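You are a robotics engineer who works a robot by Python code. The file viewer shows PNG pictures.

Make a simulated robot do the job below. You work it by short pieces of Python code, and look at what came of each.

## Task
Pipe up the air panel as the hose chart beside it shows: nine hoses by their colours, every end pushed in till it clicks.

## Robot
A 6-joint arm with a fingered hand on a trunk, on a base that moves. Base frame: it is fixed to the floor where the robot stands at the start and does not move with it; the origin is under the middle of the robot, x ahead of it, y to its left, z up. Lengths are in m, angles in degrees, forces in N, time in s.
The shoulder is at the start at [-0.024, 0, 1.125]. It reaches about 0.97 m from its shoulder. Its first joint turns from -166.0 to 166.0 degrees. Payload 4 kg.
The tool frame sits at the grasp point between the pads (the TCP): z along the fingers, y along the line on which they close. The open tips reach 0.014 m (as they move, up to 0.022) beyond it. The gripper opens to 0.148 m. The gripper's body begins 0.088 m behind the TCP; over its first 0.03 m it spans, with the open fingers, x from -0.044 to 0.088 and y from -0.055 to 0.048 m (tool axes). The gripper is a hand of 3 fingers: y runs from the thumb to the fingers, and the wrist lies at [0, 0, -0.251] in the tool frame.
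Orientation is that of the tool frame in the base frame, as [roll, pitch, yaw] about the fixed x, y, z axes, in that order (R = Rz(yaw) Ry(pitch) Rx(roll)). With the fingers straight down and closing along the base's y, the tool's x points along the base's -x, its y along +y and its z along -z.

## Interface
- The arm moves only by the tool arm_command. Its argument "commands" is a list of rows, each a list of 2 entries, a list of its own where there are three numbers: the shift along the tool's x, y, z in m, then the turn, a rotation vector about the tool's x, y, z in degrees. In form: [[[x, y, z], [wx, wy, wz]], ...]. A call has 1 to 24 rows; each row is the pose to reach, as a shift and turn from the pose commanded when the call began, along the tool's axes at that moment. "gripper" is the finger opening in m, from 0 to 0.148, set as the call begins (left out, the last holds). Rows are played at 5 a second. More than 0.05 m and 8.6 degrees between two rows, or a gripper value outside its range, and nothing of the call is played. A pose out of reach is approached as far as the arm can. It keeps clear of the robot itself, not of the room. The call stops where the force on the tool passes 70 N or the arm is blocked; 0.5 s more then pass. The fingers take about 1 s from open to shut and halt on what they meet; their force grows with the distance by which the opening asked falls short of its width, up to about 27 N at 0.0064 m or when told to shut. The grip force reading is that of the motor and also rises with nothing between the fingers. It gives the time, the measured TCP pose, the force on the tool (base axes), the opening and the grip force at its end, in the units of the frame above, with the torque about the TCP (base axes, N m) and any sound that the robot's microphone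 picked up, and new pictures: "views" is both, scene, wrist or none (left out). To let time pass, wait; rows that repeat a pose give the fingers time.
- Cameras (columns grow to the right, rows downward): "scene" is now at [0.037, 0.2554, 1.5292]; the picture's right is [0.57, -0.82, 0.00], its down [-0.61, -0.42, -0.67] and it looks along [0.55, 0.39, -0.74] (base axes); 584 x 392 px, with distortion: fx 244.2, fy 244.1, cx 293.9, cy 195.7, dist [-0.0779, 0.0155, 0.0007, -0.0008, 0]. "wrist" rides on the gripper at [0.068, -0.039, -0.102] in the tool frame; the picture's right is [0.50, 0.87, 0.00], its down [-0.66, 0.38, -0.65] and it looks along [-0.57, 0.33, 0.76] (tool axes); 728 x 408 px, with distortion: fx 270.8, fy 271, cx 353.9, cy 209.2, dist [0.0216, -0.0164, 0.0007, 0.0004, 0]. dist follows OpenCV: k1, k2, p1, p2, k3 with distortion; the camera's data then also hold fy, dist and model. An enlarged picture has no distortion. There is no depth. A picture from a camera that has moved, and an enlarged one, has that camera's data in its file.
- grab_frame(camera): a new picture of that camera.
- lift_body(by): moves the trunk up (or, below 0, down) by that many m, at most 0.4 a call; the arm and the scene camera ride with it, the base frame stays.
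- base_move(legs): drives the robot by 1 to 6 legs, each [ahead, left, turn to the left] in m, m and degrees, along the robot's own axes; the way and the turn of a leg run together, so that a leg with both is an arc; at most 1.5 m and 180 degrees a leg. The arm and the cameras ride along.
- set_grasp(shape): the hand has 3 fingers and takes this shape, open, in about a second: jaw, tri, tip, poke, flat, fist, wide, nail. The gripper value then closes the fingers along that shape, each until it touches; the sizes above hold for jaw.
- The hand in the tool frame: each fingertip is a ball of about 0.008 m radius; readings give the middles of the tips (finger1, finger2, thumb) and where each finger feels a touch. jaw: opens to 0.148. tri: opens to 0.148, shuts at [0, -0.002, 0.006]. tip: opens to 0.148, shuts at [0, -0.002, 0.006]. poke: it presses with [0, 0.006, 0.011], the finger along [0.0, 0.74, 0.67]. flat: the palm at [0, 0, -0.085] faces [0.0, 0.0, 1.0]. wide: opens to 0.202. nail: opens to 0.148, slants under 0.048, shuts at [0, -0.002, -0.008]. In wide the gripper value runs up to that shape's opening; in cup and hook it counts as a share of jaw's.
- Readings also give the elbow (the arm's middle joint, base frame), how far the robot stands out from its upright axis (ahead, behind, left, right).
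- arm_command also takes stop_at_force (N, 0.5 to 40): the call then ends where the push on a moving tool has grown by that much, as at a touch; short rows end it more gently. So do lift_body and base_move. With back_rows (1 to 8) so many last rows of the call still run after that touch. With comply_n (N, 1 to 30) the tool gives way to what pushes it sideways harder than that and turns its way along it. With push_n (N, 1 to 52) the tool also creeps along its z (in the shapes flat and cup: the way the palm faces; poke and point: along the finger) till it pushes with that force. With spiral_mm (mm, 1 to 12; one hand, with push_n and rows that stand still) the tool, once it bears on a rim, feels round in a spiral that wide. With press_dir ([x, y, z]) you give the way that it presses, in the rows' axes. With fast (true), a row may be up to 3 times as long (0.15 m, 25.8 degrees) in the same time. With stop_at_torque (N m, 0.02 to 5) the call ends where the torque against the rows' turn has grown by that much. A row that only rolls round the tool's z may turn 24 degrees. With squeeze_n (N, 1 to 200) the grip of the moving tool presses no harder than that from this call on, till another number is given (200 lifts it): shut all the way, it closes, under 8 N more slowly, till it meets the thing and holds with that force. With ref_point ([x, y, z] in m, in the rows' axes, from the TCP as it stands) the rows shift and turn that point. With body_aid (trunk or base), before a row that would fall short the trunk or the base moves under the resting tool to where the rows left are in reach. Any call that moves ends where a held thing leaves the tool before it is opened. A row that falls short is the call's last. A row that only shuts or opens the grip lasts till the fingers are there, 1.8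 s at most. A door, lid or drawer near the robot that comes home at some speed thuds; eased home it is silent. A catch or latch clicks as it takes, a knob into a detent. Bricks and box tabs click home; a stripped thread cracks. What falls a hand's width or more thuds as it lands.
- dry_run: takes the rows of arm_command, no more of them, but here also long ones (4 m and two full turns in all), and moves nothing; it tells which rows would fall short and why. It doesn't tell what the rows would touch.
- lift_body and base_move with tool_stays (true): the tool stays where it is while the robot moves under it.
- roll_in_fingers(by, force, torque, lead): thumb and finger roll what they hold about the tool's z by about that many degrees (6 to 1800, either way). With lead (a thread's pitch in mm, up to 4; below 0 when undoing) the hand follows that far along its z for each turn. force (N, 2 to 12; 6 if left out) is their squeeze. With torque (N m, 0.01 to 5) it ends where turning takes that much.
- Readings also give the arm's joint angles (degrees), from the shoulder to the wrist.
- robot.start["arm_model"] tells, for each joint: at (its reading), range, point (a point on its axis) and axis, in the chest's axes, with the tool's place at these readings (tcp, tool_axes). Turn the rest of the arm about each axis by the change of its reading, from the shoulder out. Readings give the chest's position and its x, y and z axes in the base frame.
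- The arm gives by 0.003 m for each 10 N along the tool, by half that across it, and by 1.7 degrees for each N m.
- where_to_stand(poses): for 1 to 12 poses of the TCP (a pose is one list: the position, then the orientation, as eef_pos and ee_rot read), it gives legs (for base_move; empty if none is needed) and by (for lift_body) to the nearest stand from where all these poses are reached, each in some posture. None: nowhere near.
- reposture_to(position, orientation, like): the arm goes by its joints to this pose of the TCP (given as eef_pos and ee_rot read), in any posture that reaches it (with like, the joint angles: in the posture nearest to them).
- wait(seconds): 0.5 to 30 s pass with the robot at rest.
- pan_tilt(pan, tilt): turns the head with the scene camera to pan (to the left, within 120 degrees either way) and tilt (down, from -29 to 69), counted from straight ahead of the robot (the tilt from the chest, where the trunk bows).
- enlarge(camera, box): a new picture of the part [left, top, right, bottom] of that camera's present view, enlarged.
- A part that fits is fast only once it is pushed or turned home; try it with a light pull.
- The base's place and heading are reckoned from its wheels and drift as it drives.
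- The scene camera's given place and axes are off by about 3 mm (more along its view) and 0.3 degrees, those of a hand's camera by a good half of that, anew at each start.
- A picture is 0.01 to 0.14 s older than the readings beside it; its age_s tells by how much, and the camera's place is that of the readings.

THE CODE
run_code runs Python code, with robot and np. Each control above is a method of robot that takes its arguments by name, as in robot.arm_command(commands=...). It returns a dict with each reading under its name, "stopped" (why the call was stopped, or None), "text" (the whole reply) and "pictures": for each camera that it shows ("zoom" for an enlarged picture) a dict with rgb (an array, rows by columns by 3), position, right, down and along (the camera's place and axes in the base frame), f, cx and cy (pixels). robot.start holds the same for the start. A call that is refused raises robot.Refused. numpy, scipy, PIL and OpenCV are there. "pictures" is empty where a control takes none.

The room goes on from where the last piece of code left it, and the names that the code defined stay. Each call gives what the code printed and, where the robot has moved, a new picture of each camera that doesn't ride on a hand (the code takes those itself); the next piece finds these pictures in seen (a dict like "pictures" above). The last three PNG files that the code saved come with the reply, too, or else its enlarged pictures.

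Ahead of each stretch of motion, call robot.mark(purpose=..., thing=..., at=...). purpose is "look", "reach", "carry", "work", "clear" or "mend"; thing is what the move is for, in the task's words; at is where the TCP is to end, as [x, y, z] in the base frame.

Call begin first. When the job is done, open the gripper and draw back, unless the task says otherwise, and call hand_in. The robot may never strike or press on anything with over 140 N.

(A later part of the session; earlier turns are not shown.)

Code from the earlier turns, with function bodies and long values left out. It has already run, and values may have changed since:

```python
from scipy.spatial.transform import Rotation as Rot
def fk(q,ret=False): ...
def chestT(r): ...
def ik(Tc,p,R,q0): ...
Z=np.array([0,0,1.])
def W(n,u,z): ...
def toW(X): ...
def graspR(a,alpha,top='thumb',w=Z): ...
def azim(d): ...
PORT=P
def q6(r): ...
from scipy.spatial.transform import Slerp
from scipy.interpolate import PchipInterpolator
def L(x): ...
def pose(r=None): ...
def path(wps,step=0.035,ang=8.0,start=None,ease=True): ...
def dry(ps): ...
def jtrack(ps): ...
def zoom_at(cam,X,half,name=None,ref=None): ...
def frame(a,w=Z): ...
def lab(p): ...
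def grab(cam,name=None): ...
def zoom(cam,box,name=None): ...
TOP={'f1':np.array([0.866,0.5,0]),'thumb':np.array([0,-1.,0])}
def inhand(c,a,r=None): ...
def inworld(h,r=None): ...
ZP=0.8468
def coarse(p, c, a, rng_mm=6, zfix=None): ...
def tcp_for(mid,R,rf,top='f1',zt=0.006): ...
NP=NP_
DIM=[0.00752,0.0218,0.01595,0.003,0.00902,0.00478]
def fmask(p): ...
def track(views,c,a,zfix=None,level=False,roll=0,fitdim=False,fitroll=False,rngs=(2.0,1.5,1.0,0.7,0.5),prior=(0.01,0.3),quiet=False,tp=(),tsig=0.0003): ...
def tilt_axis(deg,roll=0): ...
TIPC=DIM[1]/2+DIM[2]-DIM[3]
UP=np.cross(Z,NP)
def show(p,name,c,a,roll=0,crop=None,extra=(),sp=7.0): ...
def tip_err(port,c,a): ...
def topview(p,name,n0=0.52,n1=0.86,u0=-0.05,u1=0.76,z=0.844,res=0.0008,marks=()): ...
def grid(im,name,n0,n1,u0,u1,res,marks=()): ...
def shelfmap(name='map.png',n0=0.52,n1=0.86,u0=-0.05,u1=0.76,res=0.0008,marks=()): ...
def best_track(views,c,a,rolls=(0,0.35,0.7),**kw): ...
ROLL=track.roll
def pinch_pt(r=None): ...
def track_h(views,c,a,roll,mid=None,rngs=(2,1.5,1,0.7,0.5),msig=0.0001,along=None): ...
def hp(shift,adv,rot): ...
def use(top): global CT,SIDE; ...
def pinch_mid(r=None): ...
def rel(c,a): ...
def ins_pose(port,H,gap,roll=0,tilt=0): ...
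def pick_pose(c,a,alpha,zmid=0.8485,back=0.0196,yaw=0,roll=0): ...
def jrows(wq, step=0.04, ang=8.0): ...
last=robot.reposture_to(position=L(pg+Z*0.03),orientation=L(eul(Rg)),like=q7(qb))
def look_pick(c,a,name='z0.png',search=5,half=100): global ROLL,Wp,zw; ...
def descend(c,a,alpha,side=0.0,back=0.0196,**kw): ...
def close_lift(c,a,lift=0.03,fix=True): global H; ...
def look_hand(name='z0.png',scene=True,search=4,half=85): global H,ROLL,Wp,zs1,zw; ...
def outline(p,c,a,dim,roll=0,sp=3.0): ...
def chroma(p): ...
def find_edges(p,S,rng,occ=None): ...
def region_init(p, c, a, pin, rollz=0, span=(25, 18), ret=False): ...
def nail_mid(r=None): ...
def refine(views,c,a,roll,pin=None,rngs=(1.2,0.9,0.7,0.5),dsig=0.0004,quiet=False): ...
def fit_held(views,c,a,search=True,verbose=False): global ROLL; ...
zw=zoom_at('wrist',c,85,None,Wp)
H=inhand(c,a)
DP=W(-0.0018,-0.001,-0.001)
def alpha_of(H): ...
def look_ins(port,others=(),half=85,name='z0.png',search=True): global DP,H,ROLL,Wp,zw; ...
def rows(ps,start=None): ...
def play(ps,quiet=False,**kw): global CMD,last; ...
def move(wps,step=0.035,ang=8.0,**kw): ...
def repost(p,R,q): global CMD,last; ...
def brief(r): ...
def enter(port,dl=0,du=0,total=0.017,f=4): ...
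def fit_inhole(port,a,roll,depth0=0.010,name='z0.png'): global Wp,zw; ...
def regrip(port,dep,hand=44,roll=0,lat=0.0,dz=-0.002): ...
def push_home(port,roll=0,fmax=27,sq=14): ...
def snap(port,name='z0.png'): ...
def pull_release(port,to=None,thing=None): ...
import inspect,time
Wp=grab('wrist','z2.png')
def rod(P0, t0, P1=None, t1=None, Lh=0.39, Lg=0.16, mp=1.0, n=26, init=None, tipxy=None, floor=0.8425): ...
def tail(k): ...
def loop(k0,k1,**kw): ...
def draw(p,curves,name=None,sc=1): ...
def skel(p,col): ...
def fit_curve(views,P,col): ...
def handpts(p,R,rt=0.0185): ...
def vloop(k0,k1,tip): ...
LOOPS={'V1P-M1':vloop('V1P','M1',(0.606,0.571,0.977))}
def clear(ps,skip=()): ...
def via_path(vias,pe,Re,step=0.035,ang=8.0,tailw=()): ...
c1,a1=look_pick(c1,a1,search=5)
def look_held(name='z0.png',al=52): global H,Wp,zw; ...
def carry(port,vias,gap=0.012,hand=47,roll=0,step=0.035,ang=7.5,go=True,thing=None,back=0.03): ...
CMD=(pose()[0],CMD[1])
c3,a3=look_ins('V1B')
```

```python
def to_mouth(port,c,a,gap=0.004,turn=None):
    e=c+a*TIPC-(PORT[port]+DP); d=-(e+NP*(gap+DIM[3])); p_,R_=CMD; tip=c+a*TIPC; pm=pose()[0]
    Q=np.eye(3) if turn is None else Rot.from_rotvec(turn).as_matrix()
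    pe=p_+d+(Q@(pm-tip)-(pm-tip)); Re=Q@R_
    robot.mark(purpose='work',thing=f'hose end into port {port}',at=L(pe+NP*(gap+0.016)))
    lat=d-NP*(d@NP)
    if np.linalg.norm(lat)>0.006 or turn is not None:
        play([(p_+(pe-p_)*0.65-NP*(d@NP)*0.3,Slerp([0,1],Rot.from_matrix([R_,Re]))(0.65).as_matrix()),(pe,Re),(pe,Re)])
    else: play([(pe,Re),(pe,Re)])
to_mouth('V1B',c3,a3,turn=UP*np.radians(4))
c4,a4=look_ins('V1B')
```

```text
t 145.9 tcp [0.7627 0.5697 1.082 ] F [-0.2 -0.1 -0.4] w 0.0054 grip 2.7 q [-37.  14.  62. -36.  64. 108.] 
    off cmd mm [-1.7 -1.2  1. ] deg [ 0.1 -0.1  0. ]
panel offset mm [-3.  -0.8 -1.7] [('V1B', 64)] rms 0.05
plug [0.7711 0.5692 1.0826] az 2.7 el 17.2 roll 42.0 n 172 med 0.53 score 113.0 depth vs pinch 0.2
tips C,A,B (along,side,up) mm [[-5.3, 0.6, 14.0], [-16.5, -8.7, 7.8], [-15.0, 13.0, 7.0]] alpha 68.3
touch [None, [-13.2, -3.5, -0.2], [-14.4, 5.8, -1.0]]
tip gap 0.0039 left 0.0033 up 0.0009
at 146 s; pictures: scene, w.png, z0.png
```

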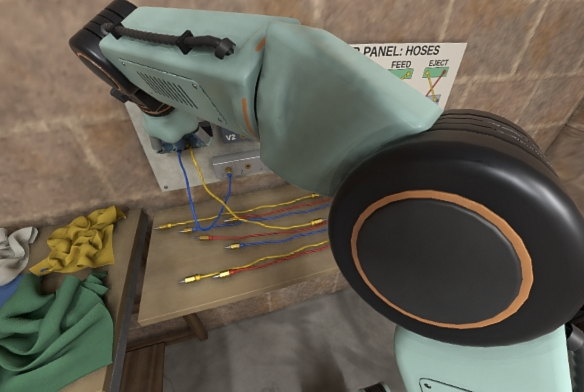

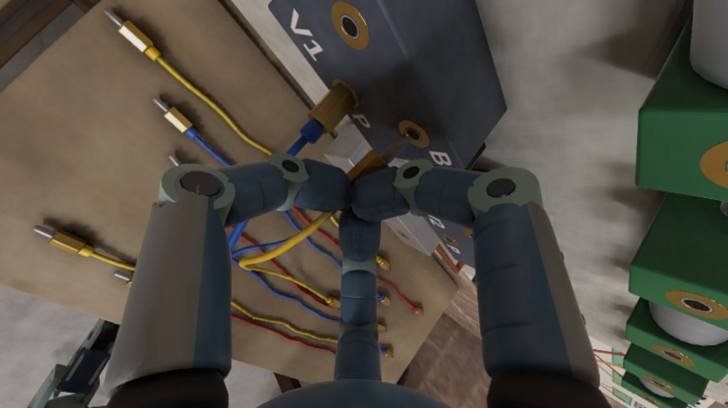

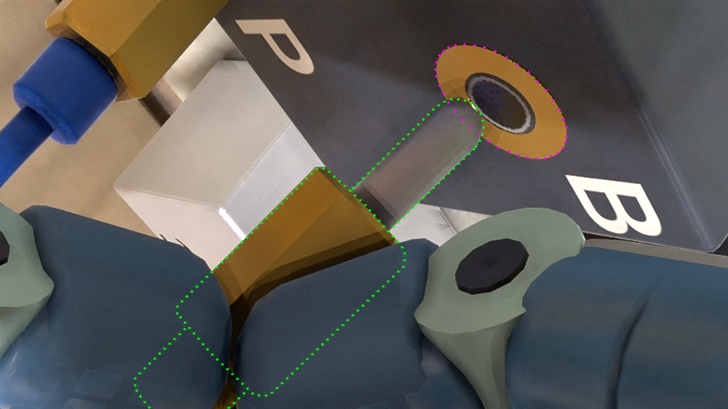

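```python
def feed(port,c,a,depth=0.005,f=4):
    e=c+a*TIPC-(PORT[port]+DP); gap=-(e@NP)-DIM[3]; lat=e-NP*(e@NP); p_,R_=CMD
    if np.linalg.norm(lat)>0.0015:
        play([(p_-lat+NP*max(gap-0.002,0),R_)]*2,quiet=True); c,a=inworld(H); e=tip_err(port,c,a); gap=-(e@NP)-DIM[3]; lat=e-NP*(e@NP); p_,R_=CMD
    tot=gap+depth; n=max(2,int(np.ceil(tot/0.002)))
    play([(p_-lat+NP*d,R_) for d in np.linspace(0.001,tot,n)],stop_at_force=f)
    c,a=inworld(H); tip_err(port,c,a); snap(port); return c,a
c5,a5=feed('V1B',c4,a4)
```

```text
tip gap -0.0002 left -0.0005 up -0.0003
t 147.7 tcp [0.7707 0.5661 1.0817] F [0.  0.6 0.4] w 0.0053 grip 3.5 q [-36.  15.  61. -36.  64. 107.] 
    off cmd mm [-0.3 -1.9  1.2] deg [ 0.1 -0.1  0. ]
tip gap -0.0042 left -0.0002 up 0.0006
at 148 s; pictures: scene, z0.png
```

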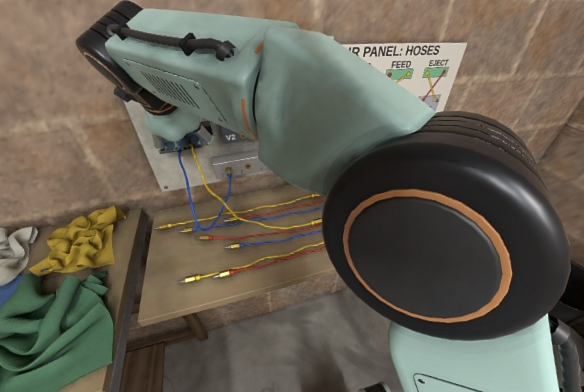

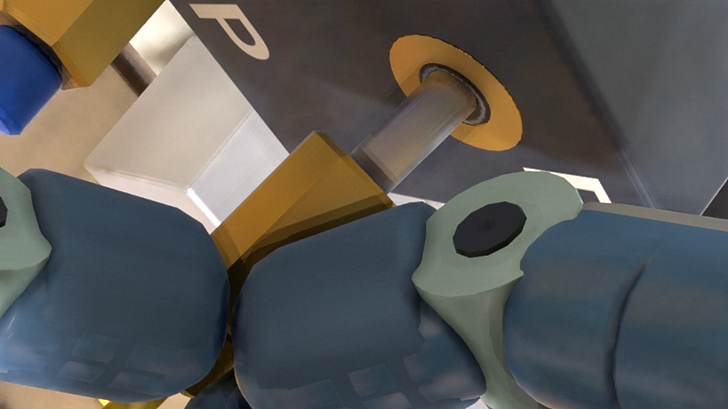

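```python
def level(port,c,a,depth=0.012,hand=46,roll=0,f=5,keep=0.15):
    X=PORT[port]+DP; pin=nail_mid(); ball=c+a*TIPC; Lp=(ball-pin)@a; d0=(ball-X)@NP+DIM[3]; pm,Rm_=pose(); p_,R_=CMD; off=p_-pm
    w=Rot.from_rotvec(NP*np.radians(roll)).apply(Z); Re=graspR(NP,hand,CT,w); S=Slerp([0,1],Rot.from_matrix([R_,Re])); ps=[]
    n=max(4,int(np.degrees(np.arccos(a@NP))/3))
    for s in np.linspace(0,1,n+1)[1:]:
        t=min(1,s*1.15)*(1-keep); ax=a*(1-t)+NP*t; ax/=np.linalg.norm(ax); R=S(s).as_matrix()
        pn=pin+NP*(depth-d0)*s**1.3-(ax-a)*Lp; ps.append((pn+R@R_.T@(pm-pin)+off,R))
    play(ps,stop_at_force=f)
level('V1B',c5,a5)
c6,a6,dep=fit_inhole('V1B',tilt_axis(3),0.6)
```

```text
t 148.7 tcp [0.7712 0.566  1.0834] F [-0.1  0.2  1. ] w 0.0 grip 3.3 q [-36.  14.  63. -36.  62. 107.] | stopped in row 3: the held thing left the tool; the commande
   !! heard: thud
    off cmd mm [0. 0. 0.] deg [0. 0. 0.]
depth mm 12.9 tilt left -0.8 up 3.9 score 8.0
tips C,A,B (along,side,up) mm [[-14.7, -2.5, 6.7], [-23.7, -7.6, -0.2], [-22.3, 5.8, -0.5]] alpha 53.3
touch [None, None, None]
at 149 s; pictures: scene, z0.png
```

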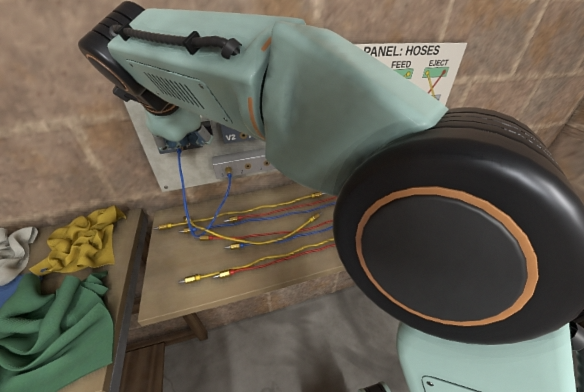

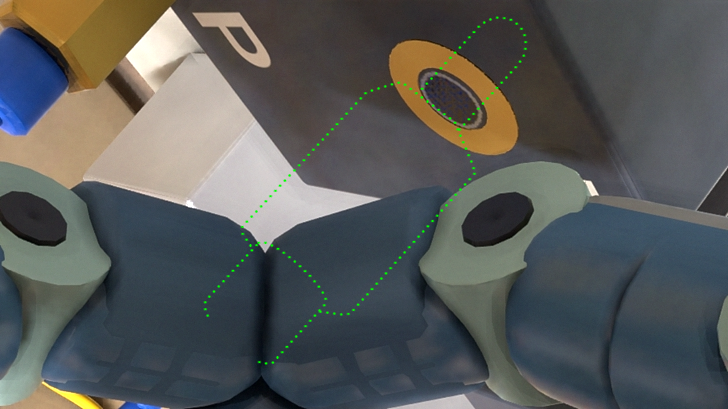

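```python
MISHAPS=['yellow plug slipped from the nails at V1 B and fell ~24 cm to the shelf (thud)']
Sp=grab('scene'); z=zoom('scene',[150,135,350,285],'z1.png'); shelfmap('z0.png'); Wp=grab('wrist','z2.png')
```

```text
at 149 s; pictures: z1.png, z0.png, z2.png
```

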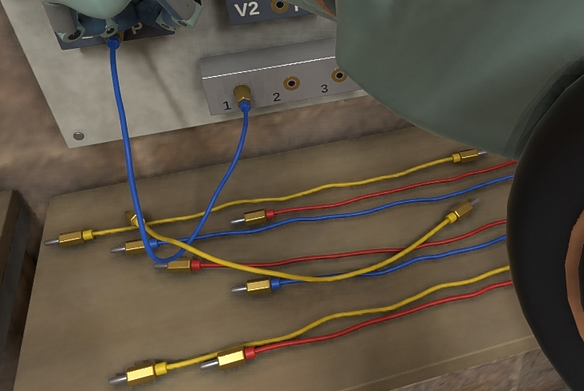

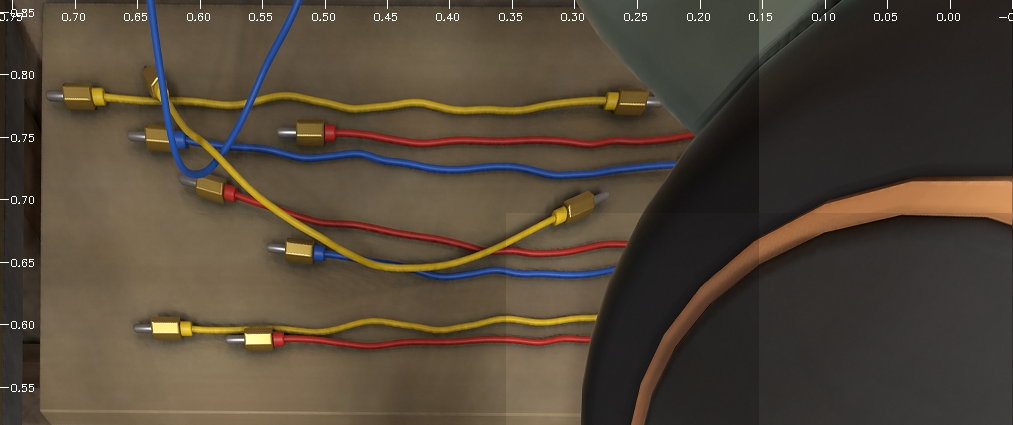

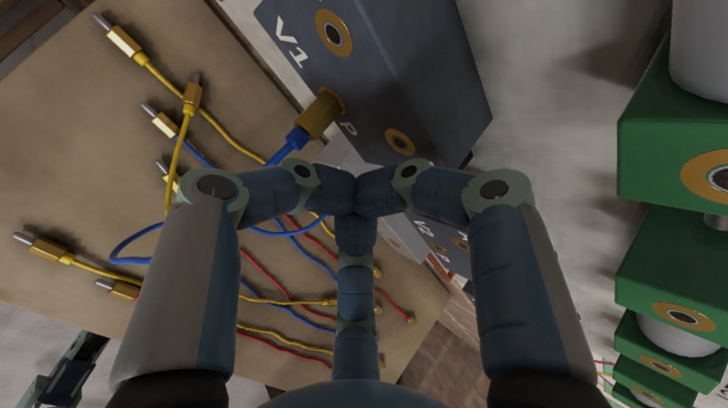

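```python
za=zoom('scene',[172,192,236,235],'z0.png'); zb=zoom('wrist',[100,50,340,290],'z1.png'); zc=zoom('scene',[280,195,330,229],'z2.png')
```

```text
at 149 s; pictures: z0.png, z1.png, z2.png
```

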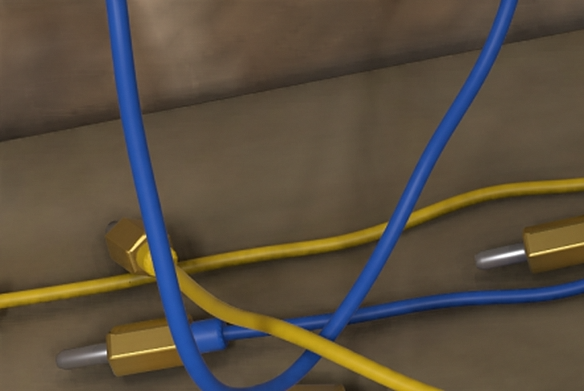

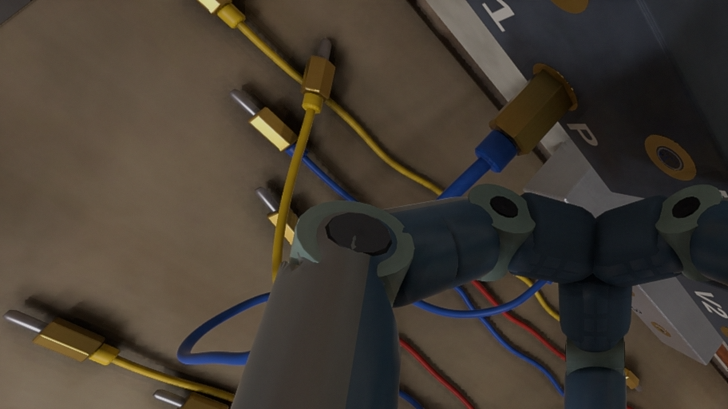

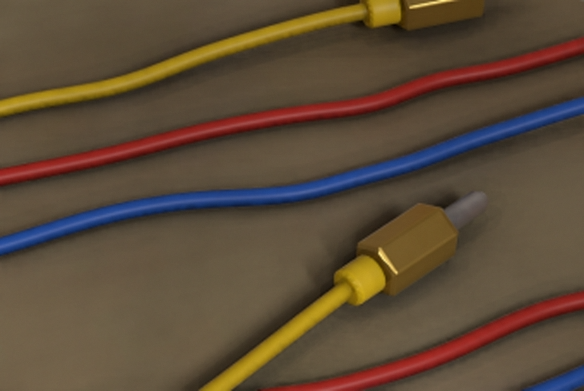

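```python
print(last['fingertips'],last['gripper_width'],last['grasp_force'])
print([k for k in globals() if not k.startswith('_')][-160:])
c=W(0.695,0.295,ZP+0.002); a=azim(-62)-Z*0.15; a/=np.linalg.norm(a)
zs1=zoom_at('scene',c,25,None,Sp)
cc=coarse(zs1,c,a,8,ZP+0.002)
c,a=best_track([zs1],cc,a,zfix=ZP+0.002,rngs=(2,1.5,1,1)); show(zs1,'z0.png',c,a,track.roll);
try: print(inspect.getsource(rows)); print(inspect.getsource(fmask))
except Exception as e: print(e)
```

```text
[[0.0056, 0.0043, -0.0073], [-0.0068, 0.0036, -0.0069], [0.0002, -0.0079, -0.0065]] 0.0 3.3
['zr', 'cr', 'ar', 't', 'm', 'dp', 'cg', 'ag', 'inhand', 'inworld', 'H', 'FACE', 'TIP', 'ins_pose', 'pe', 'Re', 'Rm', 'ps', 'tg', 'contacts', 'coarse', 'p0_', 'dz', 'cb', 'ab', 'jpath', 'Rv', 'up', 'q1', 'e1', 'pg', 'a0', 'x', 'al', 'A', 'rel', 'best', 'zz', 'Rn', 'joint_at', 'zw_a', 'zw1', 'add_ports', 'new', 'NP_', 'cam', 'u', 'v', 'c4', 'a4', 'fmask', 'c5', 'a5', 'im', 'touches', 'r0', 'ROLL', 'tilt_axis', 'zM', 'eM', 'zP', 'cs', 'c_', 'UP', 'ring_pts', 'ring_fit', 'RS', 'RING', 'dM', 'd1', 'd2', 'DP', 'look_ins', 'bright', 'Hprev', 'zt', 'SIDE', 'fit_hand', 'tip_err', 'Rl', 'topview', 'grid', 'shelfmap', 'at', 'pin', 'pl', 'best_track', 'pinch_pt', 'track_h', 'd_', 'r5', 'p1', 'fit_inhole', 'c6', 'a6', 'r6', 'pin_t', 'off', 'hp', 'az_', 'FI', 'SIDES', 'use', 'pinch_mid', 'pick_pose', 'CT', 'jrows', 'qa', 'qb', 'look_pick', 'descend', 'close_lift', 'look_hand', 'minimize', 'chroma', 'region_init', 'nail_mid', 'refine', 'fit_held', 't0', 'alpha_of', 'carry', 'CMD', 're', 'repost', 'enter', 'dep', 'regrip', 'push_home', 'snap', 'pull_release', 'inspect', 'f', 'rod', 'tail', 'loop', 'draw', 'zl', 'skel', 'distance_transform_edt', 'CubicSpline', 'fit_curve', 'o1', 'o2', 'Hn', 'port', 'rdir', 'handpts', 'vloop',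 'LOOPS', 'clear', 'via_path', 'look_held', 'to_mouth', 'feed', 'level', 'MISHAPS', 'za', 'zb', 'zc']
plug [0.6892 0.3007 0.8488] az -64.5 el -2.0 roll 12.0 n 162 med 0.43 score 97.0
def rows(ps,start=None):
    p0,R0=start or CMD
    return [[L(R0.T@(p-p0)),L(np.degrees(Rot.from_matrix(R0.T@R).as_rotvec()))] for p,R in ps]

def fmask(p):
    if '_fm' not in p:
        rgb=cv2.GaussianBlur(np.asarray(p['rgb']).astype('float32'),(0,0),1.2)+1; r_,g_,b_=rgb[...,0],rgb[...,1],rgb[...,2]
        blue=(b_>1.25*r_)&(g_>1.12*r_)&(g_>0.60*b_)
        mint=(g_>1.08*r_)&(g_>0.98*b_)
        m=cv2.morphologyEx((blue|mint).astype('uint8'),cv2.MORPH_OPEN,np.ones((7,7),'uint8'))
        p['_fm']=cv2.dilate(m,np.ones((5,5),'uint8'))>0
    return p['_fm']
at 149 s; pictures: z0.png
```

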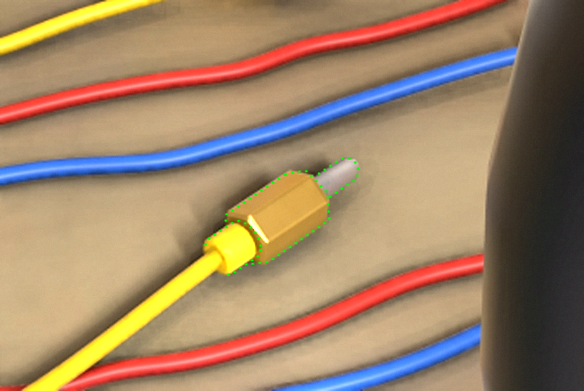

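```python
def rf_of(w): return 0.0075+w/1.9
def pick_pose(c,a,alpha,dz=0.002,back=0.0178,w=0.017,yaw=0,roll=0):
    a=Rot.from_euler('z',yaw,degrees=True).apply(a); wv=Rot.from_rotvec(a*np.radians(roll)).apply(Z)
    R=graspR(a,alpha,CT,wv); mid=c-back*a+frame(a,wv)[2]*dz
    return tcp_for(mid,R,rf_of(w),CT,-0.008),R,mid
LOOPS['V1P-M1']=vloop('V1P','M1',(0.61,0.575,0.96))
for top in ('f1','thumb'):
    use(top); pg,Rg,mid=pick_pose(c,a,52); print(top)
    ps=via_path([((0.70,0.54,1.11),0.1),((0.68,0.38,1.03),0.7),((0.685,0.315,0.93),0.97)],pg+Z*0.03,Rg)
    q,e=ik(chestT(last),pg,Rg,np.array([20,10,100,40,100,100. if top=='f1' else -60])); print(q.round(),e)
```

```text
f1
q min [-41.  -0.  66. -46.  61. 110.] max [-17.  11.  98. -38.  72. 165.] maxstep [4. 5. 5. 3. 3. 6.]
rows 14 clear (min,row,end) {'V1P-M1': (np.float64(0.025), 0, np.float64(0.096))} max n 0.78 min z 0.873
[-16.  12. 101. -48.  58. 168.] 5.961064974968622e-11
thumb
q min [-43.  -2.  68. -61.  61. 113.] max [-17.  10.  98. -39.  74. 285.] maxstep [ 3.  6.  8.  5.  4. 12.]
rows 24 clear (min,row,end) {'V1P-M1': (np.float64(0.023), 0, np.float64(0.096))} max n 0.779 min z 0.873
[-16.  12. 101. -48.  58. -72.] 5.828670879282072e-15
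at 149 s; pictures: none, as the robot has not moved
```

```python
def glide(vias,pe,Re,qg,step=0.04,ang=11.0,tailw=(),check=True):
    # positions by via points, orientation by the joints' way from here to the posture near qg
    Tc=chestT(last); q0=q6(last); q1,e=ik(Tc,pe,Re,np.array(qg,float)); p_,R_=CMD
    fr=[0]+[s for v,s in vias]+[1]; Ps=[toW(p_)]+[np.array(v,float) for v,s in vias]+[toW(pe)]
    Rq=lambda s:(Tc@fk(q0*(1-s)+q1*s))[:3,:3]
    d0=Rot.from_matrix(R_@Rq(0).T).as_rotvec(); RR=lambda s:Rot.from_rotvec(d0*(1-s)).as_matrix()@Rq(s)
    ss=np.linspace(0,1,41); cum=np.r_[0,np.cumsum([np.degrees(Rot.from_matrix(RR(ss[i+1])@RR(ss[i]).T).magnitude()) for i in range(40)])]
    c=[0]
    for i in range(len(Ps)-1): c.append(c[-1]+max(np.linalg.norm(Ps[i+1]-Ps[i])/step,(np.interp(fr[i+1],ss,cum)-np.interp(fr[i],ss,cum))/ang,1e-3))
    fP=PchipInterpolator(c,np.array(Ps)); fS=PchipInterpolator(c,fr); n=int(np.ceil(c[-1]+1)); wt=np.ones(n); wt[0]=wt[-1]=0.5
    ps=[(W(*fP(x)),RR(float(fS(x)))) for x in np.minimum(np.cumsum(wt)/wt.sum()*c[-1],c[-1])]; ps[-1]=(np.array(pe),Re)
    if check: print('q end',q1.round(),round(e,4)); jtrack(ps); clear(ps)
    return ps
def big(ps):
    al=[CMD]+ps
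    return any(np.linalg.norm(al[i+1][0]-al[i][0])>0.049 or np.degrees(Rot.from_matrix(al[i+1][1]@al[i][1].T).magnitude())>8.5 for i in range(len(ps)))
def go(ps,**kw):
    if big(ps): kw['fast']=True
    return play(ps+[ps[-1]],**kw)
use('thumb'); pg,Rg,mid=pick_pose(c,a,52)
ps=glide([((0.72,0.555,1.11),0.06),((0.68,0.40,1.05),0.65),((0.683,0.315,0.94),0.96)],pg+Z*0.03,Rg,[-16,12,101,-48,58,-72])
robot.mark(purpose='mend',thing='fallen yellow hose, its free end',at=L(pg))
go(ps,gripper=0.017,squeeze_n=200)
Wp=grab('wrist','w.png'); zw=zoom_at('wrist',c,100,None,Wp); Sp=grab('scene'); zs2=zoom_at('scene',c,25,'z1.png',Sp)
c1,a1=best_track([zw],coarse(zw,c,a,5,c[2]),a,zfix=c[2],rngs=(2,1.5,1,0.7,0.5)); show(zw,'z0.png',c1,a1,track.roll); rel(c1,a1)
c1b,a1b=best_track([zw,zs1],c1,a1,rngs=(2,1.5,1,0.7,0.5))
```

```text
q end [-17.  10.  98. -46.  61. -75.] 0.0
q min [-40.   1.  66. -46.  61. -75.] max [-17.  11.  98. -38.  75. 105.] maxstep [ 2.  4.  3.  2.  4. 12.]
rows 20 clear (min,row,end) {'V1P-M1': (np.float64(0.027), 0, np.float64(0.096))} max n 0.778 min z 0.873
t 154.0 tcp [0.6848 0.3057 0.8805] F [1.  0.6 0.6] w 0.0161 grip 0.1 q [-16.  10.  99. -46.  61. -76.] 
    off cmd mm [-1.7 -0.7  0.7] deg [0.2 0.2 0.1]
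plug [0.689  0.3014 0.8488] az -65.2 el -0.7 roll -14.0 n 138 med 0.44 score 92.0
tips C,A,B (along,side,up) mm [[1.1, -2.2, 47.6], [-17.1, -16.0, 33.1], [-17.6, 12.2, 33.8]] alpha 53.5
touch [None, None, None]
plug [0.6891 0.3013 0.8486] az -65.6 el 0.0 roll 46.0 n 298 med 0.59 score 169.0
at 154 s; pictures: scene, w.png, z1.png, z0.png
```

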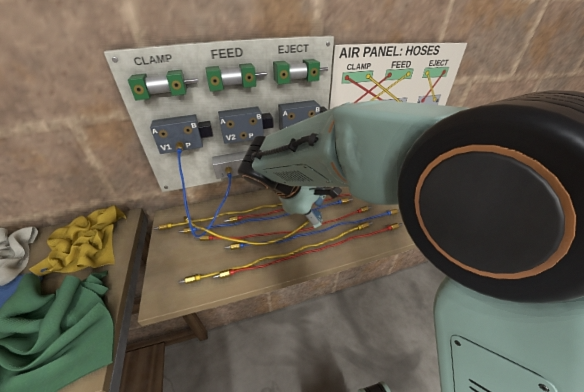

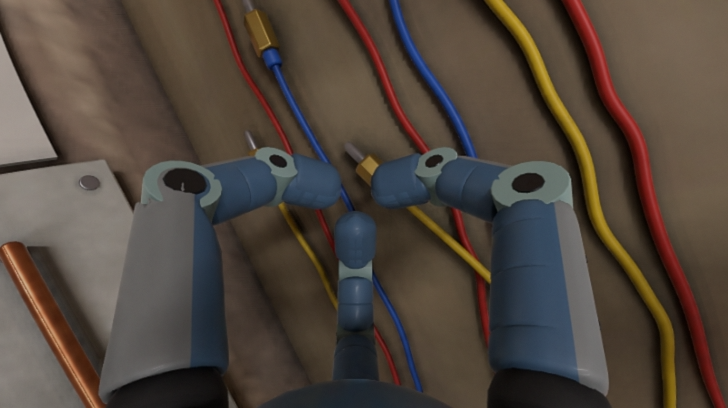

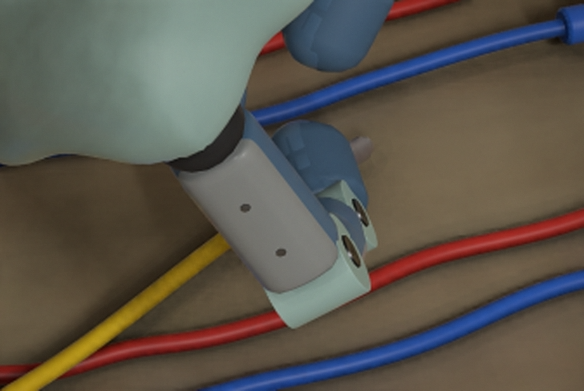

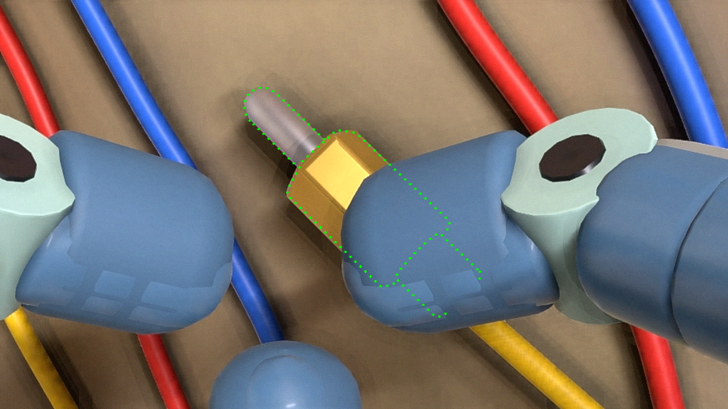

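```python
def descend(c,a,alpha,side=0.0,back=0.0178,w=0.0165,f=3,dz=-0.002,**kw):
    pg,Rg,mid=pick_pose(c,a,alpha,dz=dz,back=back,w=w,**kw); pg=pg+frame(a)[1]*side
    off=CMD[0]-pose()[0]; off[2]=0; pg=pg+off*0.6
    move([(pg+Z*0.02,Rg),(pg+Z*0.009,Rg),(pg,Rg)],step=0.006,stop_at_force=f); rel(c,a)
def look_pick(c,a,name='z0.png',search=5,half=100,z=None,level=True):
    global Wp,zw,ROLL
    z=ZP if z is None else z
    Wp=grab('wrist','w.png'); zw=zoom_at('wrist',c,half,None,Wp)
    c,a=best_track([zw],coarse(zw,c,a,search,z),a,zfix=z,level=level,rngs=(2,1.5,1,0.7,0.5)); ROLL=track.roll; show(zw,name,c,a,ROLL); rel(c,a); return c,a
c1,a1=look_pick(c1,a1,z=ZP+0.0007); zw_hi=zw
descend(c1,a1,53)
c1,a1=look_pick(c1,a1,z=ZP+0.0007)
cb,ab=best_track([zw,zw_hi],c1,a1,rngs=(1.5,1,0.7,0.5))
```

```text
plug [0.6898 0.3012 0.8475] az -65.6 el -0.0 roll 49.0 n 137 med 0.49 score 83.0
tips C,A,B (along,side,up) mm [[1.2, -3.0, 48.9], [-17.1, -16.8, 34.5], [-17.7, 11.4, 35.3]] alpha 54.2
touch [None, None, None]
t 156.1 tcp [0.6858 0.3068 0.8497] F [0.7 1.2 0.4] w 0.0165 grip 0.1 q [-17.  13. 100. -48.  59. -71.] | stopped in row 7: the force on the tool changed by as much a
    off cmd mm [-2.3 -0.7  0. ] deg [0.5 0.6 0.1]
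tips C,A,B (along,side,up) mm [[0.5, -1.5, 18.2], [-17.9, -15.0, 3.7], [-18.7, 12.5, 4.5]] alpha 53.7
touch [None, None, None]
plug [0.6886 0.3011 0.8475] az -65.9 el -0.0 roll 15.0 n 197 med 0.3 score 133.0
tips C,A,B (along,side,up) mm [[0.8, -0.4, 18.2], [-17.5, -14.0, 3.7], [-18.5, 13.5, 4.5]] alpha 53.7
touch [None, None, None]
plug [0.6908 0.3005 0.8446] az -66.5 el 0.6 roll 8.0 n 226 med 0.51 score 134.0
at 156 s; pictures: scene, w.png, z0.png
```

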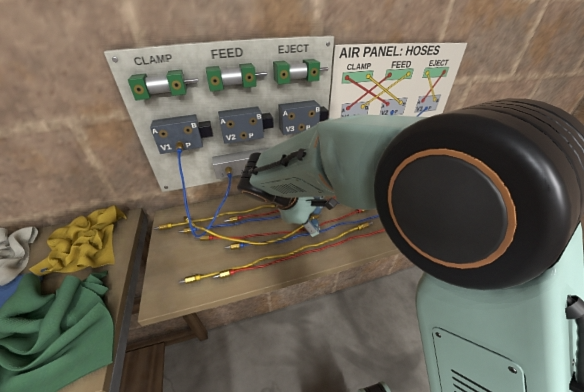

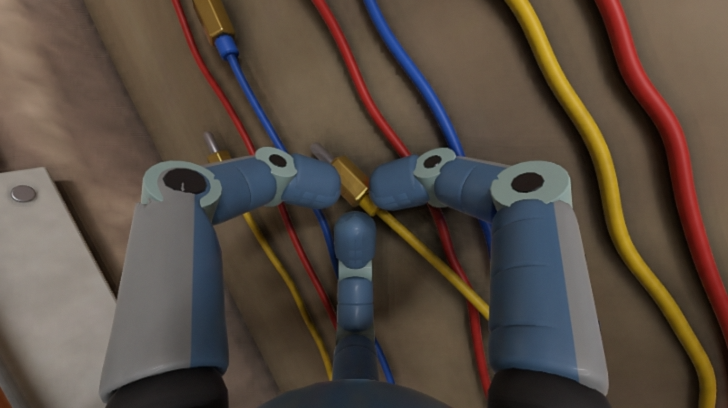

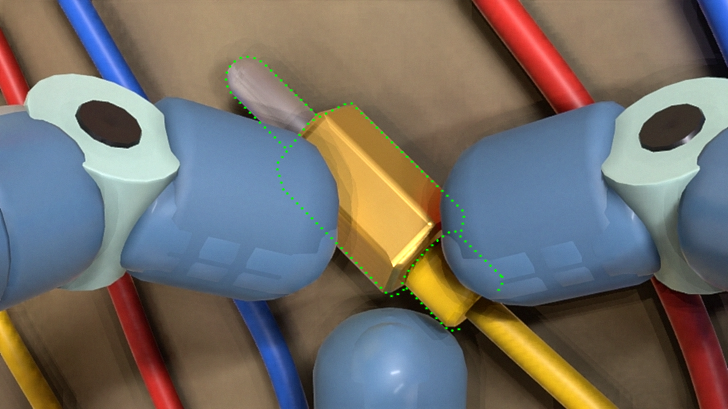

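```python
p_,R_=CMD
play([(p_-Z*0.002,R_)]*4,gripper=0.006,squeeze_n=10); rel(c1,a1); print(last['fingertips'],last['touch'])
c1b,a1b=look_pick(c1,a1,z=ZP+0.0005,half=85)
```

```text
t 157.4 tcp [0.6863 0.3098 0.8483] F [-0.6  0.1  1.7] w 0.0081 grip 9.7 q [-17.  13. 100. -48.  59. -71.] 
    off cmd mm [-1.8  2.3  0.6] deg [0.6 0.5 0.1]
tips C,A,B (along,side,up) mm [[-9.7, 1.0, 14.9], [-17.5, -8.9, 4.0], [-17.8, 12.5, 3.7]] alpha 53.7
touch [[-10.1, 1.2, 6.8], [-14.4, -2.6, -1.4], [-14.9, 5.4, -2.9]]
[[0.0102, 0.005, -0.0077], [-0.0112, 0.0053, -0.0075], [0.0004, -0.0077, -0.0118]] [[0.004, 0.0057, -0.0015], [-0.004, 0.007, -0.0005], [0.0002, -0.0026, -0.0055]]
plug [0.6907 0.3016 0.8473] az -67.1 el -0.1 roll 3.0 n 164 med 0.36 score 112.0
tips C,A,B (along,side,up) mm [[-10.1, -1.4, 15.1], [-17.6, -11.4, 4.2], [-18.3, 10.0, 3.9]] alpha 53.7
touch [[-10.5, -1.2, 7.0], [-14.7, -5.1, -1.2], [-15.3, 2.9, -2.7]]
at 157 s; pictures: scene, w.png, z0.png
```

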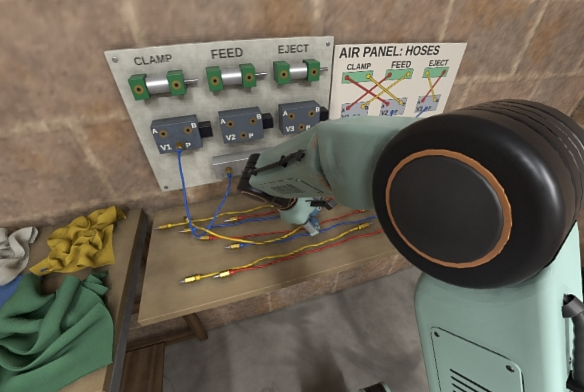

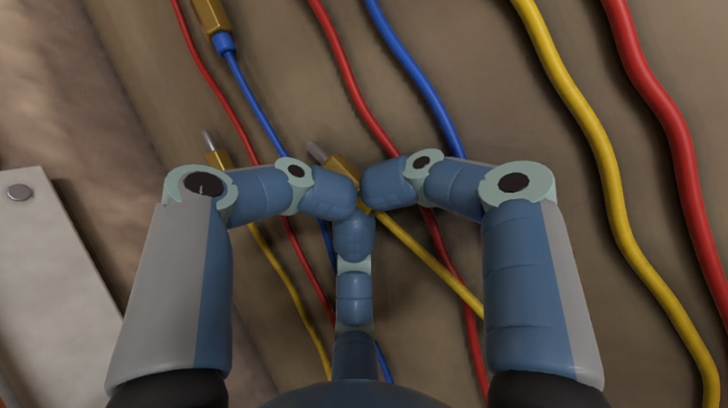

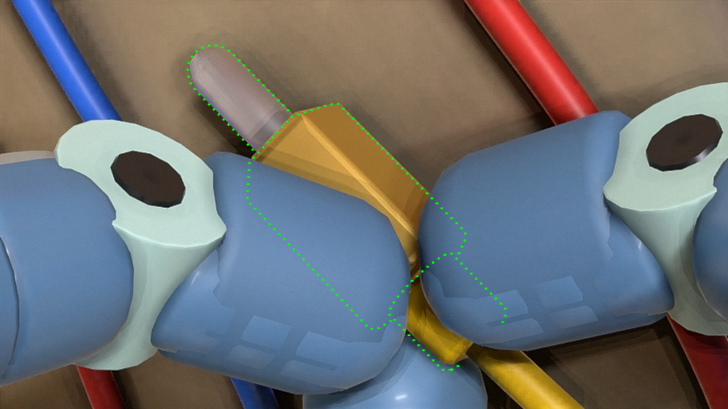

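```python
p_,R_=CMD
play([(p_+Z*d,R_) for d in (0.005,0.013,0.023,0.032)]); print(last['fingertips'],last.get('touch'))
c2,a2=look_held()
```

```text
t 158.7 tcp [0.6863 0.3067 0.8784] F [-0.  -0.6 -0.1] w 0.0059 grip 0.7 q [-17.  11.  98. -47.  62. -74.] 
    off cmd mm [-1.8 -0.8 -1.3] deg [0.5 0.4 0.2]
[[0.0102, 0.005, -0.0077], [-0.0112, 0.0053, -0.0075], [-0.0001, -0.0096, -0.0085]] [[0.0042, 0.0069, -0.0029], [-0.0039, 0.0055, -0.0026], None]
plug [0.6896 0.2982 0.8767] az -67.1 el -7.0 roll 57.0 n 148 med 0.77 score 75.0 depth vs pinch -0.3
tips C,A,B (along,side,up) mm [[-8.1, 0.4, 13.3], [-17.9, -10.2, 2.7], [-18.6, 11.2, 2.4]] alpha 46.6
touch [None, [-16.2, -4.1, -2.1], [-15.2, 4.0, -1.3]]
at 159 s; pictures: scene, w.png, z0.png
```

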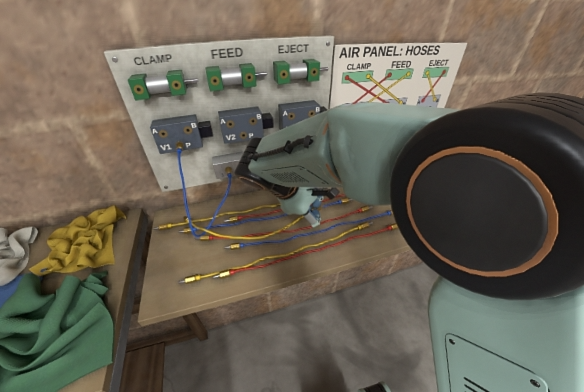

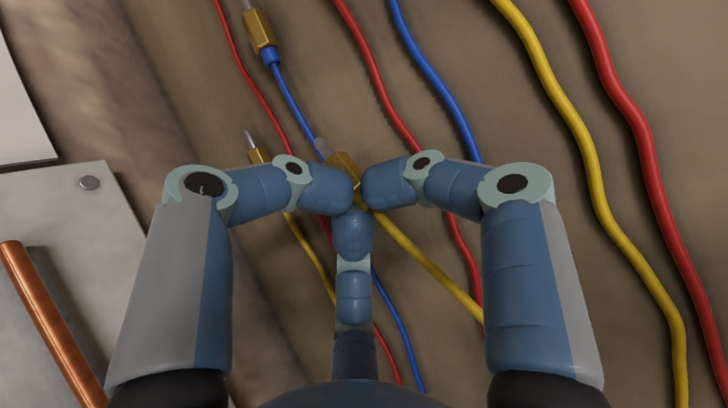

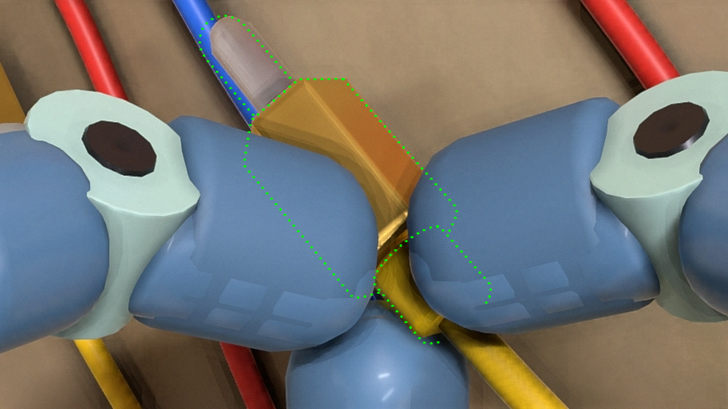

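```python
def report(P,t,t0,n=26,l=0.015):
    d=(t[0]-t0)*2/l; print('  kappa at tail (n,u,z)',d.round(1),'far plug c',((P[n]*0.57+P[n+1]*0.43)).round(3),'az',np.degrees(np.arctan2(t[-1,1],t[-1,0])).round(),'el',np.degrees(np.arcsin(t[-1,2])).round(),'min n',P[:,0].min().round(3),'F',getattr(rod,'F',np.zeros(2)).round(2))
for mp in (0.4,1.0):
    print('mp',mp)
    for tip in ((0.70,0.275),(0.68,0.31),(0.68,0.34),(0.68,0.38),(0.62,0.33),(0.62,0.37)):
        t0=np.array([-1.,0,0]); P,t=rod(tail('V1B'),t0,Lg=0.135,mp=mp,tipxy=np.array(tip)); print(tip,end=''); report(P,t,t0)
    for el in (30,45,60):
        t0=-np.array([np.cos(np.radians(el)),0,np.sin(np.radians(el))]); P,t=rod(np.array([0.7,0.3,1.35]),t0,Lg=0.135,mp=mp,init=np.tile([-.1,0,-1.],(27,1))); print('hang',el,(P[-1]-P[0]).round(3),end=''); report(P,t,t0)
```

```text
mp 0.4
(0.7, 0.275)  kappa at tail (n,u,z) [  1.5  -9.8 -17.4] far plug c [0.697 0.301 0.85 ] az -83.0 el -17.0 min n 0.683 F [-0.03  0.2 ]
(0.68, 0.31)  kappa at tail (n,u,z) [  0.9  -4.  -14.9] far plug c [0.675 0.336 0.848] az -80.0 el -13.0 min n 0.658 F [-0.03  0.03]
(0.68, 0.34)  kappa at tail (n,u,z) [  0.7  -0.9 -13.5] far plug c [0.673 0.365 0.848] az -74.0 el -10.0 min n 0.645 F [-0.03 -0.04]
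(0.68, 0.38)  kappa at tail (n,u,z) [  0.6   2.  -12. ] far plug c [0.67  0.404 0.847] az -68.0 el -7.0 min n 0.633 F [-0.02 -0.09]
(0.62, 0.33)  kappa at tail (n,u,z) [  0.7  -2.1 -14. ] far plug c [0.621 0.356 0.848] az -92.0 el -13.0 min n 0.62 F [-0.03 -0.01]
(0.62, 0.37)  kappa at tail (n,u,z) [  0.6   1.6 -12.5] far plug c [0.618 0.396 0.847] az -86.0 el -9.0 min n 0.615 F [-0.04 -0.08]
hang 30 [-0.059  0.    -0.422]  kappa at tail (n,u,z) [  9.8   0.  -14.6] far plug c [0.641 0.3   0.955] az 180.0 el -90.0 min n 0.641 F [-0.04 -0.08]
hang 45 [-0.045  0.    -0.428]  kappa at tail (n,u,z) [10.  0. -9.] far plug c [0.655 0.3   0.948] az 180.0 el -90.0 min n 0.655 F [-0.04 -0.08]
hang 60 [-0.03   0.    -0.433]  kappa at tail (n,u,z) [ 8.   0.  -4.3] far plug c [0.67  0.3   0.944] az 180.0 el -90.0 min n 0.67 F [-0.04 -0.08]
mp 1.0
(0.7, 0.275)  kappa at tail (n,u,z) [  1.7 -10.4 -18.5] far plug c [0.698 0.301 0.848] az -85.0 el -13.0 min n 0.687 F [-0.03  0.24]
(0.68, 0.31)  kappa at tail (n,u,z) [  1.   -4.4 -16. ] far plug c [0.676 0.336 0.846] az -82.0 el -8.0 min n 0.663 F [-0.02  0.05]
(0.68, 0.34)  kappa at tail (n,u,z) [  0.8  -1.1 -14.6] far plug c [0.674 0.366 0.846] az -77.0 el -5.0 min n 0.651 F [-0.02 -0.03]
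(0.68, 0.38)  kappa at tail (n,u,z) [  0.6   1.9 -12.6] far plug c [0.671 0.405 0.846] az -70.0 el -4.0 min n 0.637 F [-0.02 -0.08]
(0.62, 0.33)  kappa at tail (n,u,z) [  0.9  -2.5 -15.1] far plug c [0.622 0.356 0.846] az -95.0 el -8.0 min n 0.62 F [-0.02  0.01]
(0.62, 0.37)  kappa at tail (n,u,z) [  0.7   1.5 -13.4] far plug c [0.62  0.396 0.846] az -89.0 el -5.0 min n 0.619 F [-0.04 -0.07]
hang 30 [-0.042  0.    -0.426]  kappa at tail (n,u,z) [ 13.4   0.  -19.2] far plug c [0.658 0.3   0.951] az 180.0 el -90.0 min n 0.658 F [-0.04 -0.07]
hang 45 [-0.032  0.    -0.431]  kappa at tail (n,u,z) [ 13.5   0.  -11.8] far plug c [0.668 0.3   0.946] az 180.0 el -90.0 min n 0.668 F [-0.04 -0.07]
hang 60 [-0.022  0.    -0.434]  kappa at tail (n,u,z) [10.7  0.  -5.6] far plug c [0.678 0.3   0.943] az 180.0 el -90.0 min n 0.678 F [-0.04 -0.07]
at 159 s; pictures: none, as the robot has not moved
```

```python
def Rplug(az,el,roll=0,al=None):
    ax=azim(az)*np.cos(np.radians(el))+Z*np.sin(np.radians(el)); w=-azim(az)*np.sin(np.radians(el))+Z*np.cos(np.radians(el))
    return graspR(ax,al or alpha_of(H),CT,Rot.from_rotvec(ax*np.radians(roll)).apply(w))
def wpath(wps,step=0.035,ang=7.5,end=()):
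    ps=path([(W(*p),Rplug(*o)) for p,o in wps]+list(end),step=step,ang=ang,start=CMD); jtrack(ps); clear(ps); return ps
LOOPS['V1P-M1']=vloop('V1P','M1',(0.61,0.575,0.96))
ph1=[((0.68,0.255,0.98),(-73,15)),((0.68,0.145,1.11),(-78,38)),((0.69,0.115,1.16),(-75,45))]
ph2=[((0.70,0.20,1.24),(-55,55)),((0.71,0.33,1.27),(-35,55)),((0.71,0.45,1.23),(-15,45)),((0.72,0.54,1.15),(-3,20))]
ps=wpath(ph1+ph2); dry(ps)
ps=wpath(ph1)
robot.mark(purpose='mend',thing='fallen yellow hose, out of the blue loop',at=L(ps[-1][0]))
go(ps); c2,a2=look_held(al=47); Sp=grab('scene'); zoom('scene',[150,110,450,311],'z1.png');
```

```text
q min [ -43.  -11.   91. -111.   48. -106.] max [ -6.  10. 102. -50.  85. -65.] maxstep [ 4.  3.  3. 10.  5.  8.]
rows 26 clear (min,row,end) {'V1P-M1': (np.float64(0.083), 25, np.float64(0.083))} max n 0.737 min z 0.887
every row is in reach
fingertips at the last pose, as now bent (base frame): [[0.581, 0.668, 1.15], [0.578, 0.69, 1.15], [0.587, 0.68, 1.164]]
q min [-20.   4.  93. -93.  65. -72.] max [ -6.  10.  98. -50.  85. -65.] maxstep [2. 1. 1. 5. 5. 3.]
rows 11 clear (min,row,end) {'V1P-M1': (np.float64(0.095), 0, np.float64(0.213))} max n 0.737 min z 0.887
t 159.6 tcp [0.685  0.3068 0.8802] F [ 0.9  0.3 -0.3] w 0.0065 grip 0.1 q [-17.  11.  98. -47.  63. -74.] | stopped in row 2: the held thing left the tool; the commande
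    off cmd mm [0. 0. 0.] deg [0. 0. 0.]
plug [0.6907 0.2974 0.8771] az -63.3 el -11.5 roll 3.0 n 160 med 0.48 score 98.0 depth vs pinch 1.1
tips C,A,B (along,side,up) mm [[-9.7, -0.7, 14.2], [-22.0, -11.3, 1.5], [-20.8, 10.8, 1.8]] alpha 41.7
touch [None, [-18.6, -4.3, -1.9], [-18.5, 3.4, -2.8]]
at 160 s; pictures: scene, w.png, z0.png, z1.png
```

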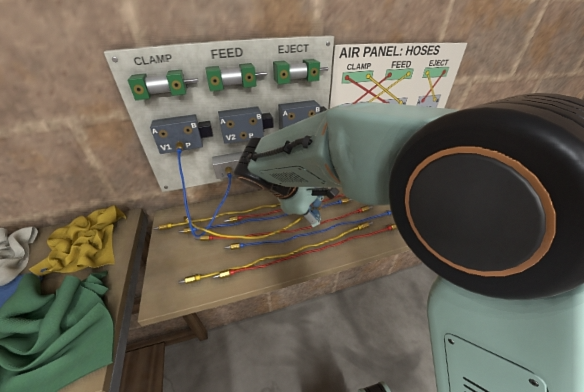

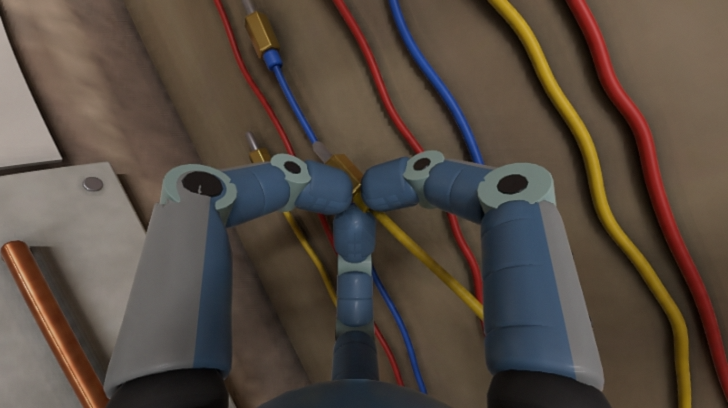

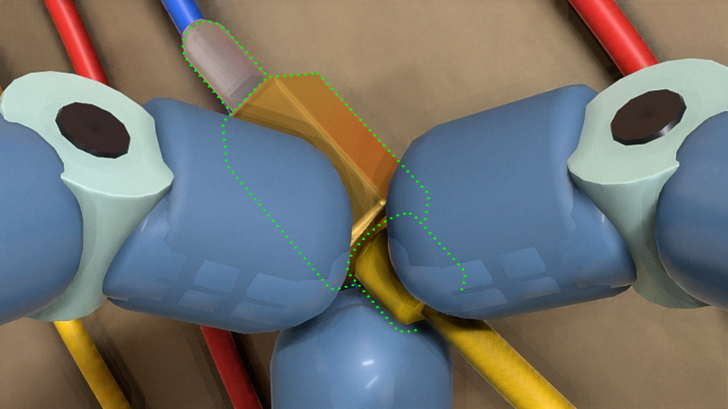

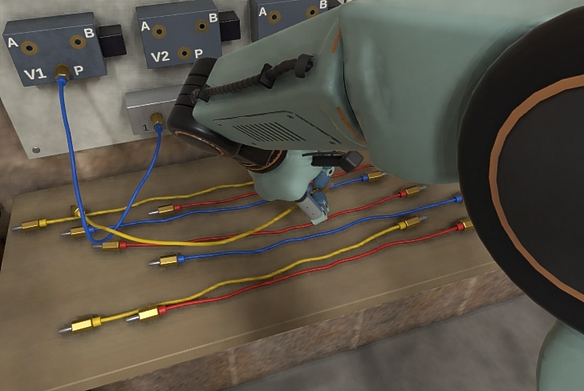

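```python
print(last['text'])
zoom('wrist',[300,130,420,250],'z0.png');
```

```text
clock: 159.6
eef_pos: [0.6039, 0.4457, 0.8802]
ee_rot: [-143.1, -0.3, -143.5]
ft_force: [0.8, 0.5, -0.3]
moment: [0.0, -0.04, -0.03]
gripper_width: 0.0065
grasp_force: 0.1
shape: nail
fingertips: [[0.0109, 0.0063, -0.0081], [-0.0112, 0.0059, -0.0081], [-0.0003, -0.0111, -0.0077]]
touch: [[0.0038, 0.0068, -0.0035], [-0.0039, 0.0076, -0.0031], -]
joint angles: [-17.1, 10.7, 0.0, 97.8, -47.0, 62.6, -73.9]
elbow: [0.2435, 0.4063, 1.2248]
joints allow a turn about the tool's z of: [240.0, -90.0]
trunk travel left (down, up): [-0.057, 0.26]
robot x, y, heading: [0.093, 0.3428, 12.0]
stands out: [0.561, 0.315, 0.356, 0.26]
chest position: [0.0439, 0.3318, 0.9089]
chest axes: [[0.9506, 0.2042, -0.2339], [-0.2101, 0.9777, 0.0], [0.2286, 0.0492, 0.9723]]
head pan, tilt: [-17.9, 40.0]
stopped in row 2: the held thing left the tool; the commanded pose is now the measured one
at 160 s; pictures: z0.png
```

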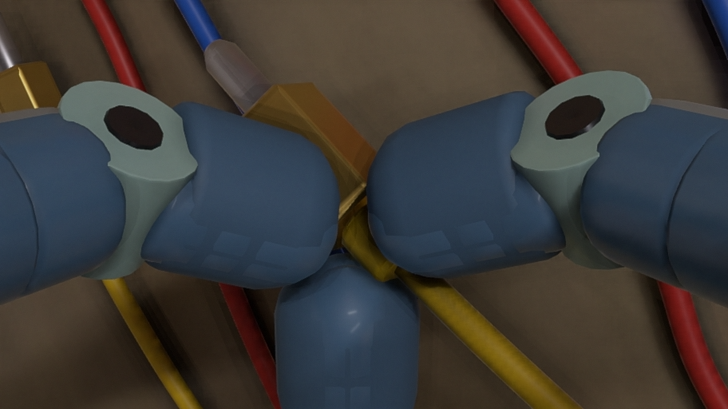

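```python
p_,R_=CMD
play([(p_,R_)]*2,gripper=0.0,squeeze_n=6); print(last['fingertips'],last.get('touch'))
zoom('wrist',[300,130,420,250],'z1.png'); c2,a2=look_held(al=45)
```

```text
t 160.8 tcp [0.6848 0.3066 0.8804] F [ 0.2 -0.  -0.4] w 0.0035 grip 5.8 q [-17.  11.  98. -47.  62. -74.] 
    off cmd mm [-0.1 -0.2  0.2] deg [ 0.1  0.1 -0. ]
[[0.0114, 0.0039, -0.0073], [-0.0111, 0.005, -0.0085], [0.0003, -0.0061, -0.0097]] [[0.0048, 0.0052, -0.0015], [-0.004, 0.0058, -0.0004], [0.0001, -0.001, -0.0044]]
plug [0.6898 0.2977 0.8781] az -68.0 el -8.7 roll 57.0 n 125 med 0.44 score 71.0 depth vs pinch -0.2
tips C,A,B (along,side,up) mm [[-13.0, -1.7, 11.9], [-17.9, -13.0, 3.1], [-20.4, 9.5, 3.1]] alpha 44.5
touch [[-12.8, -1.5, 4.5], [-14.9, -6.3, -1.9], [-14.9, 2.6, -3.1]]
at 161 s; pictures: scene, z1.png, w.png, z0.png
```

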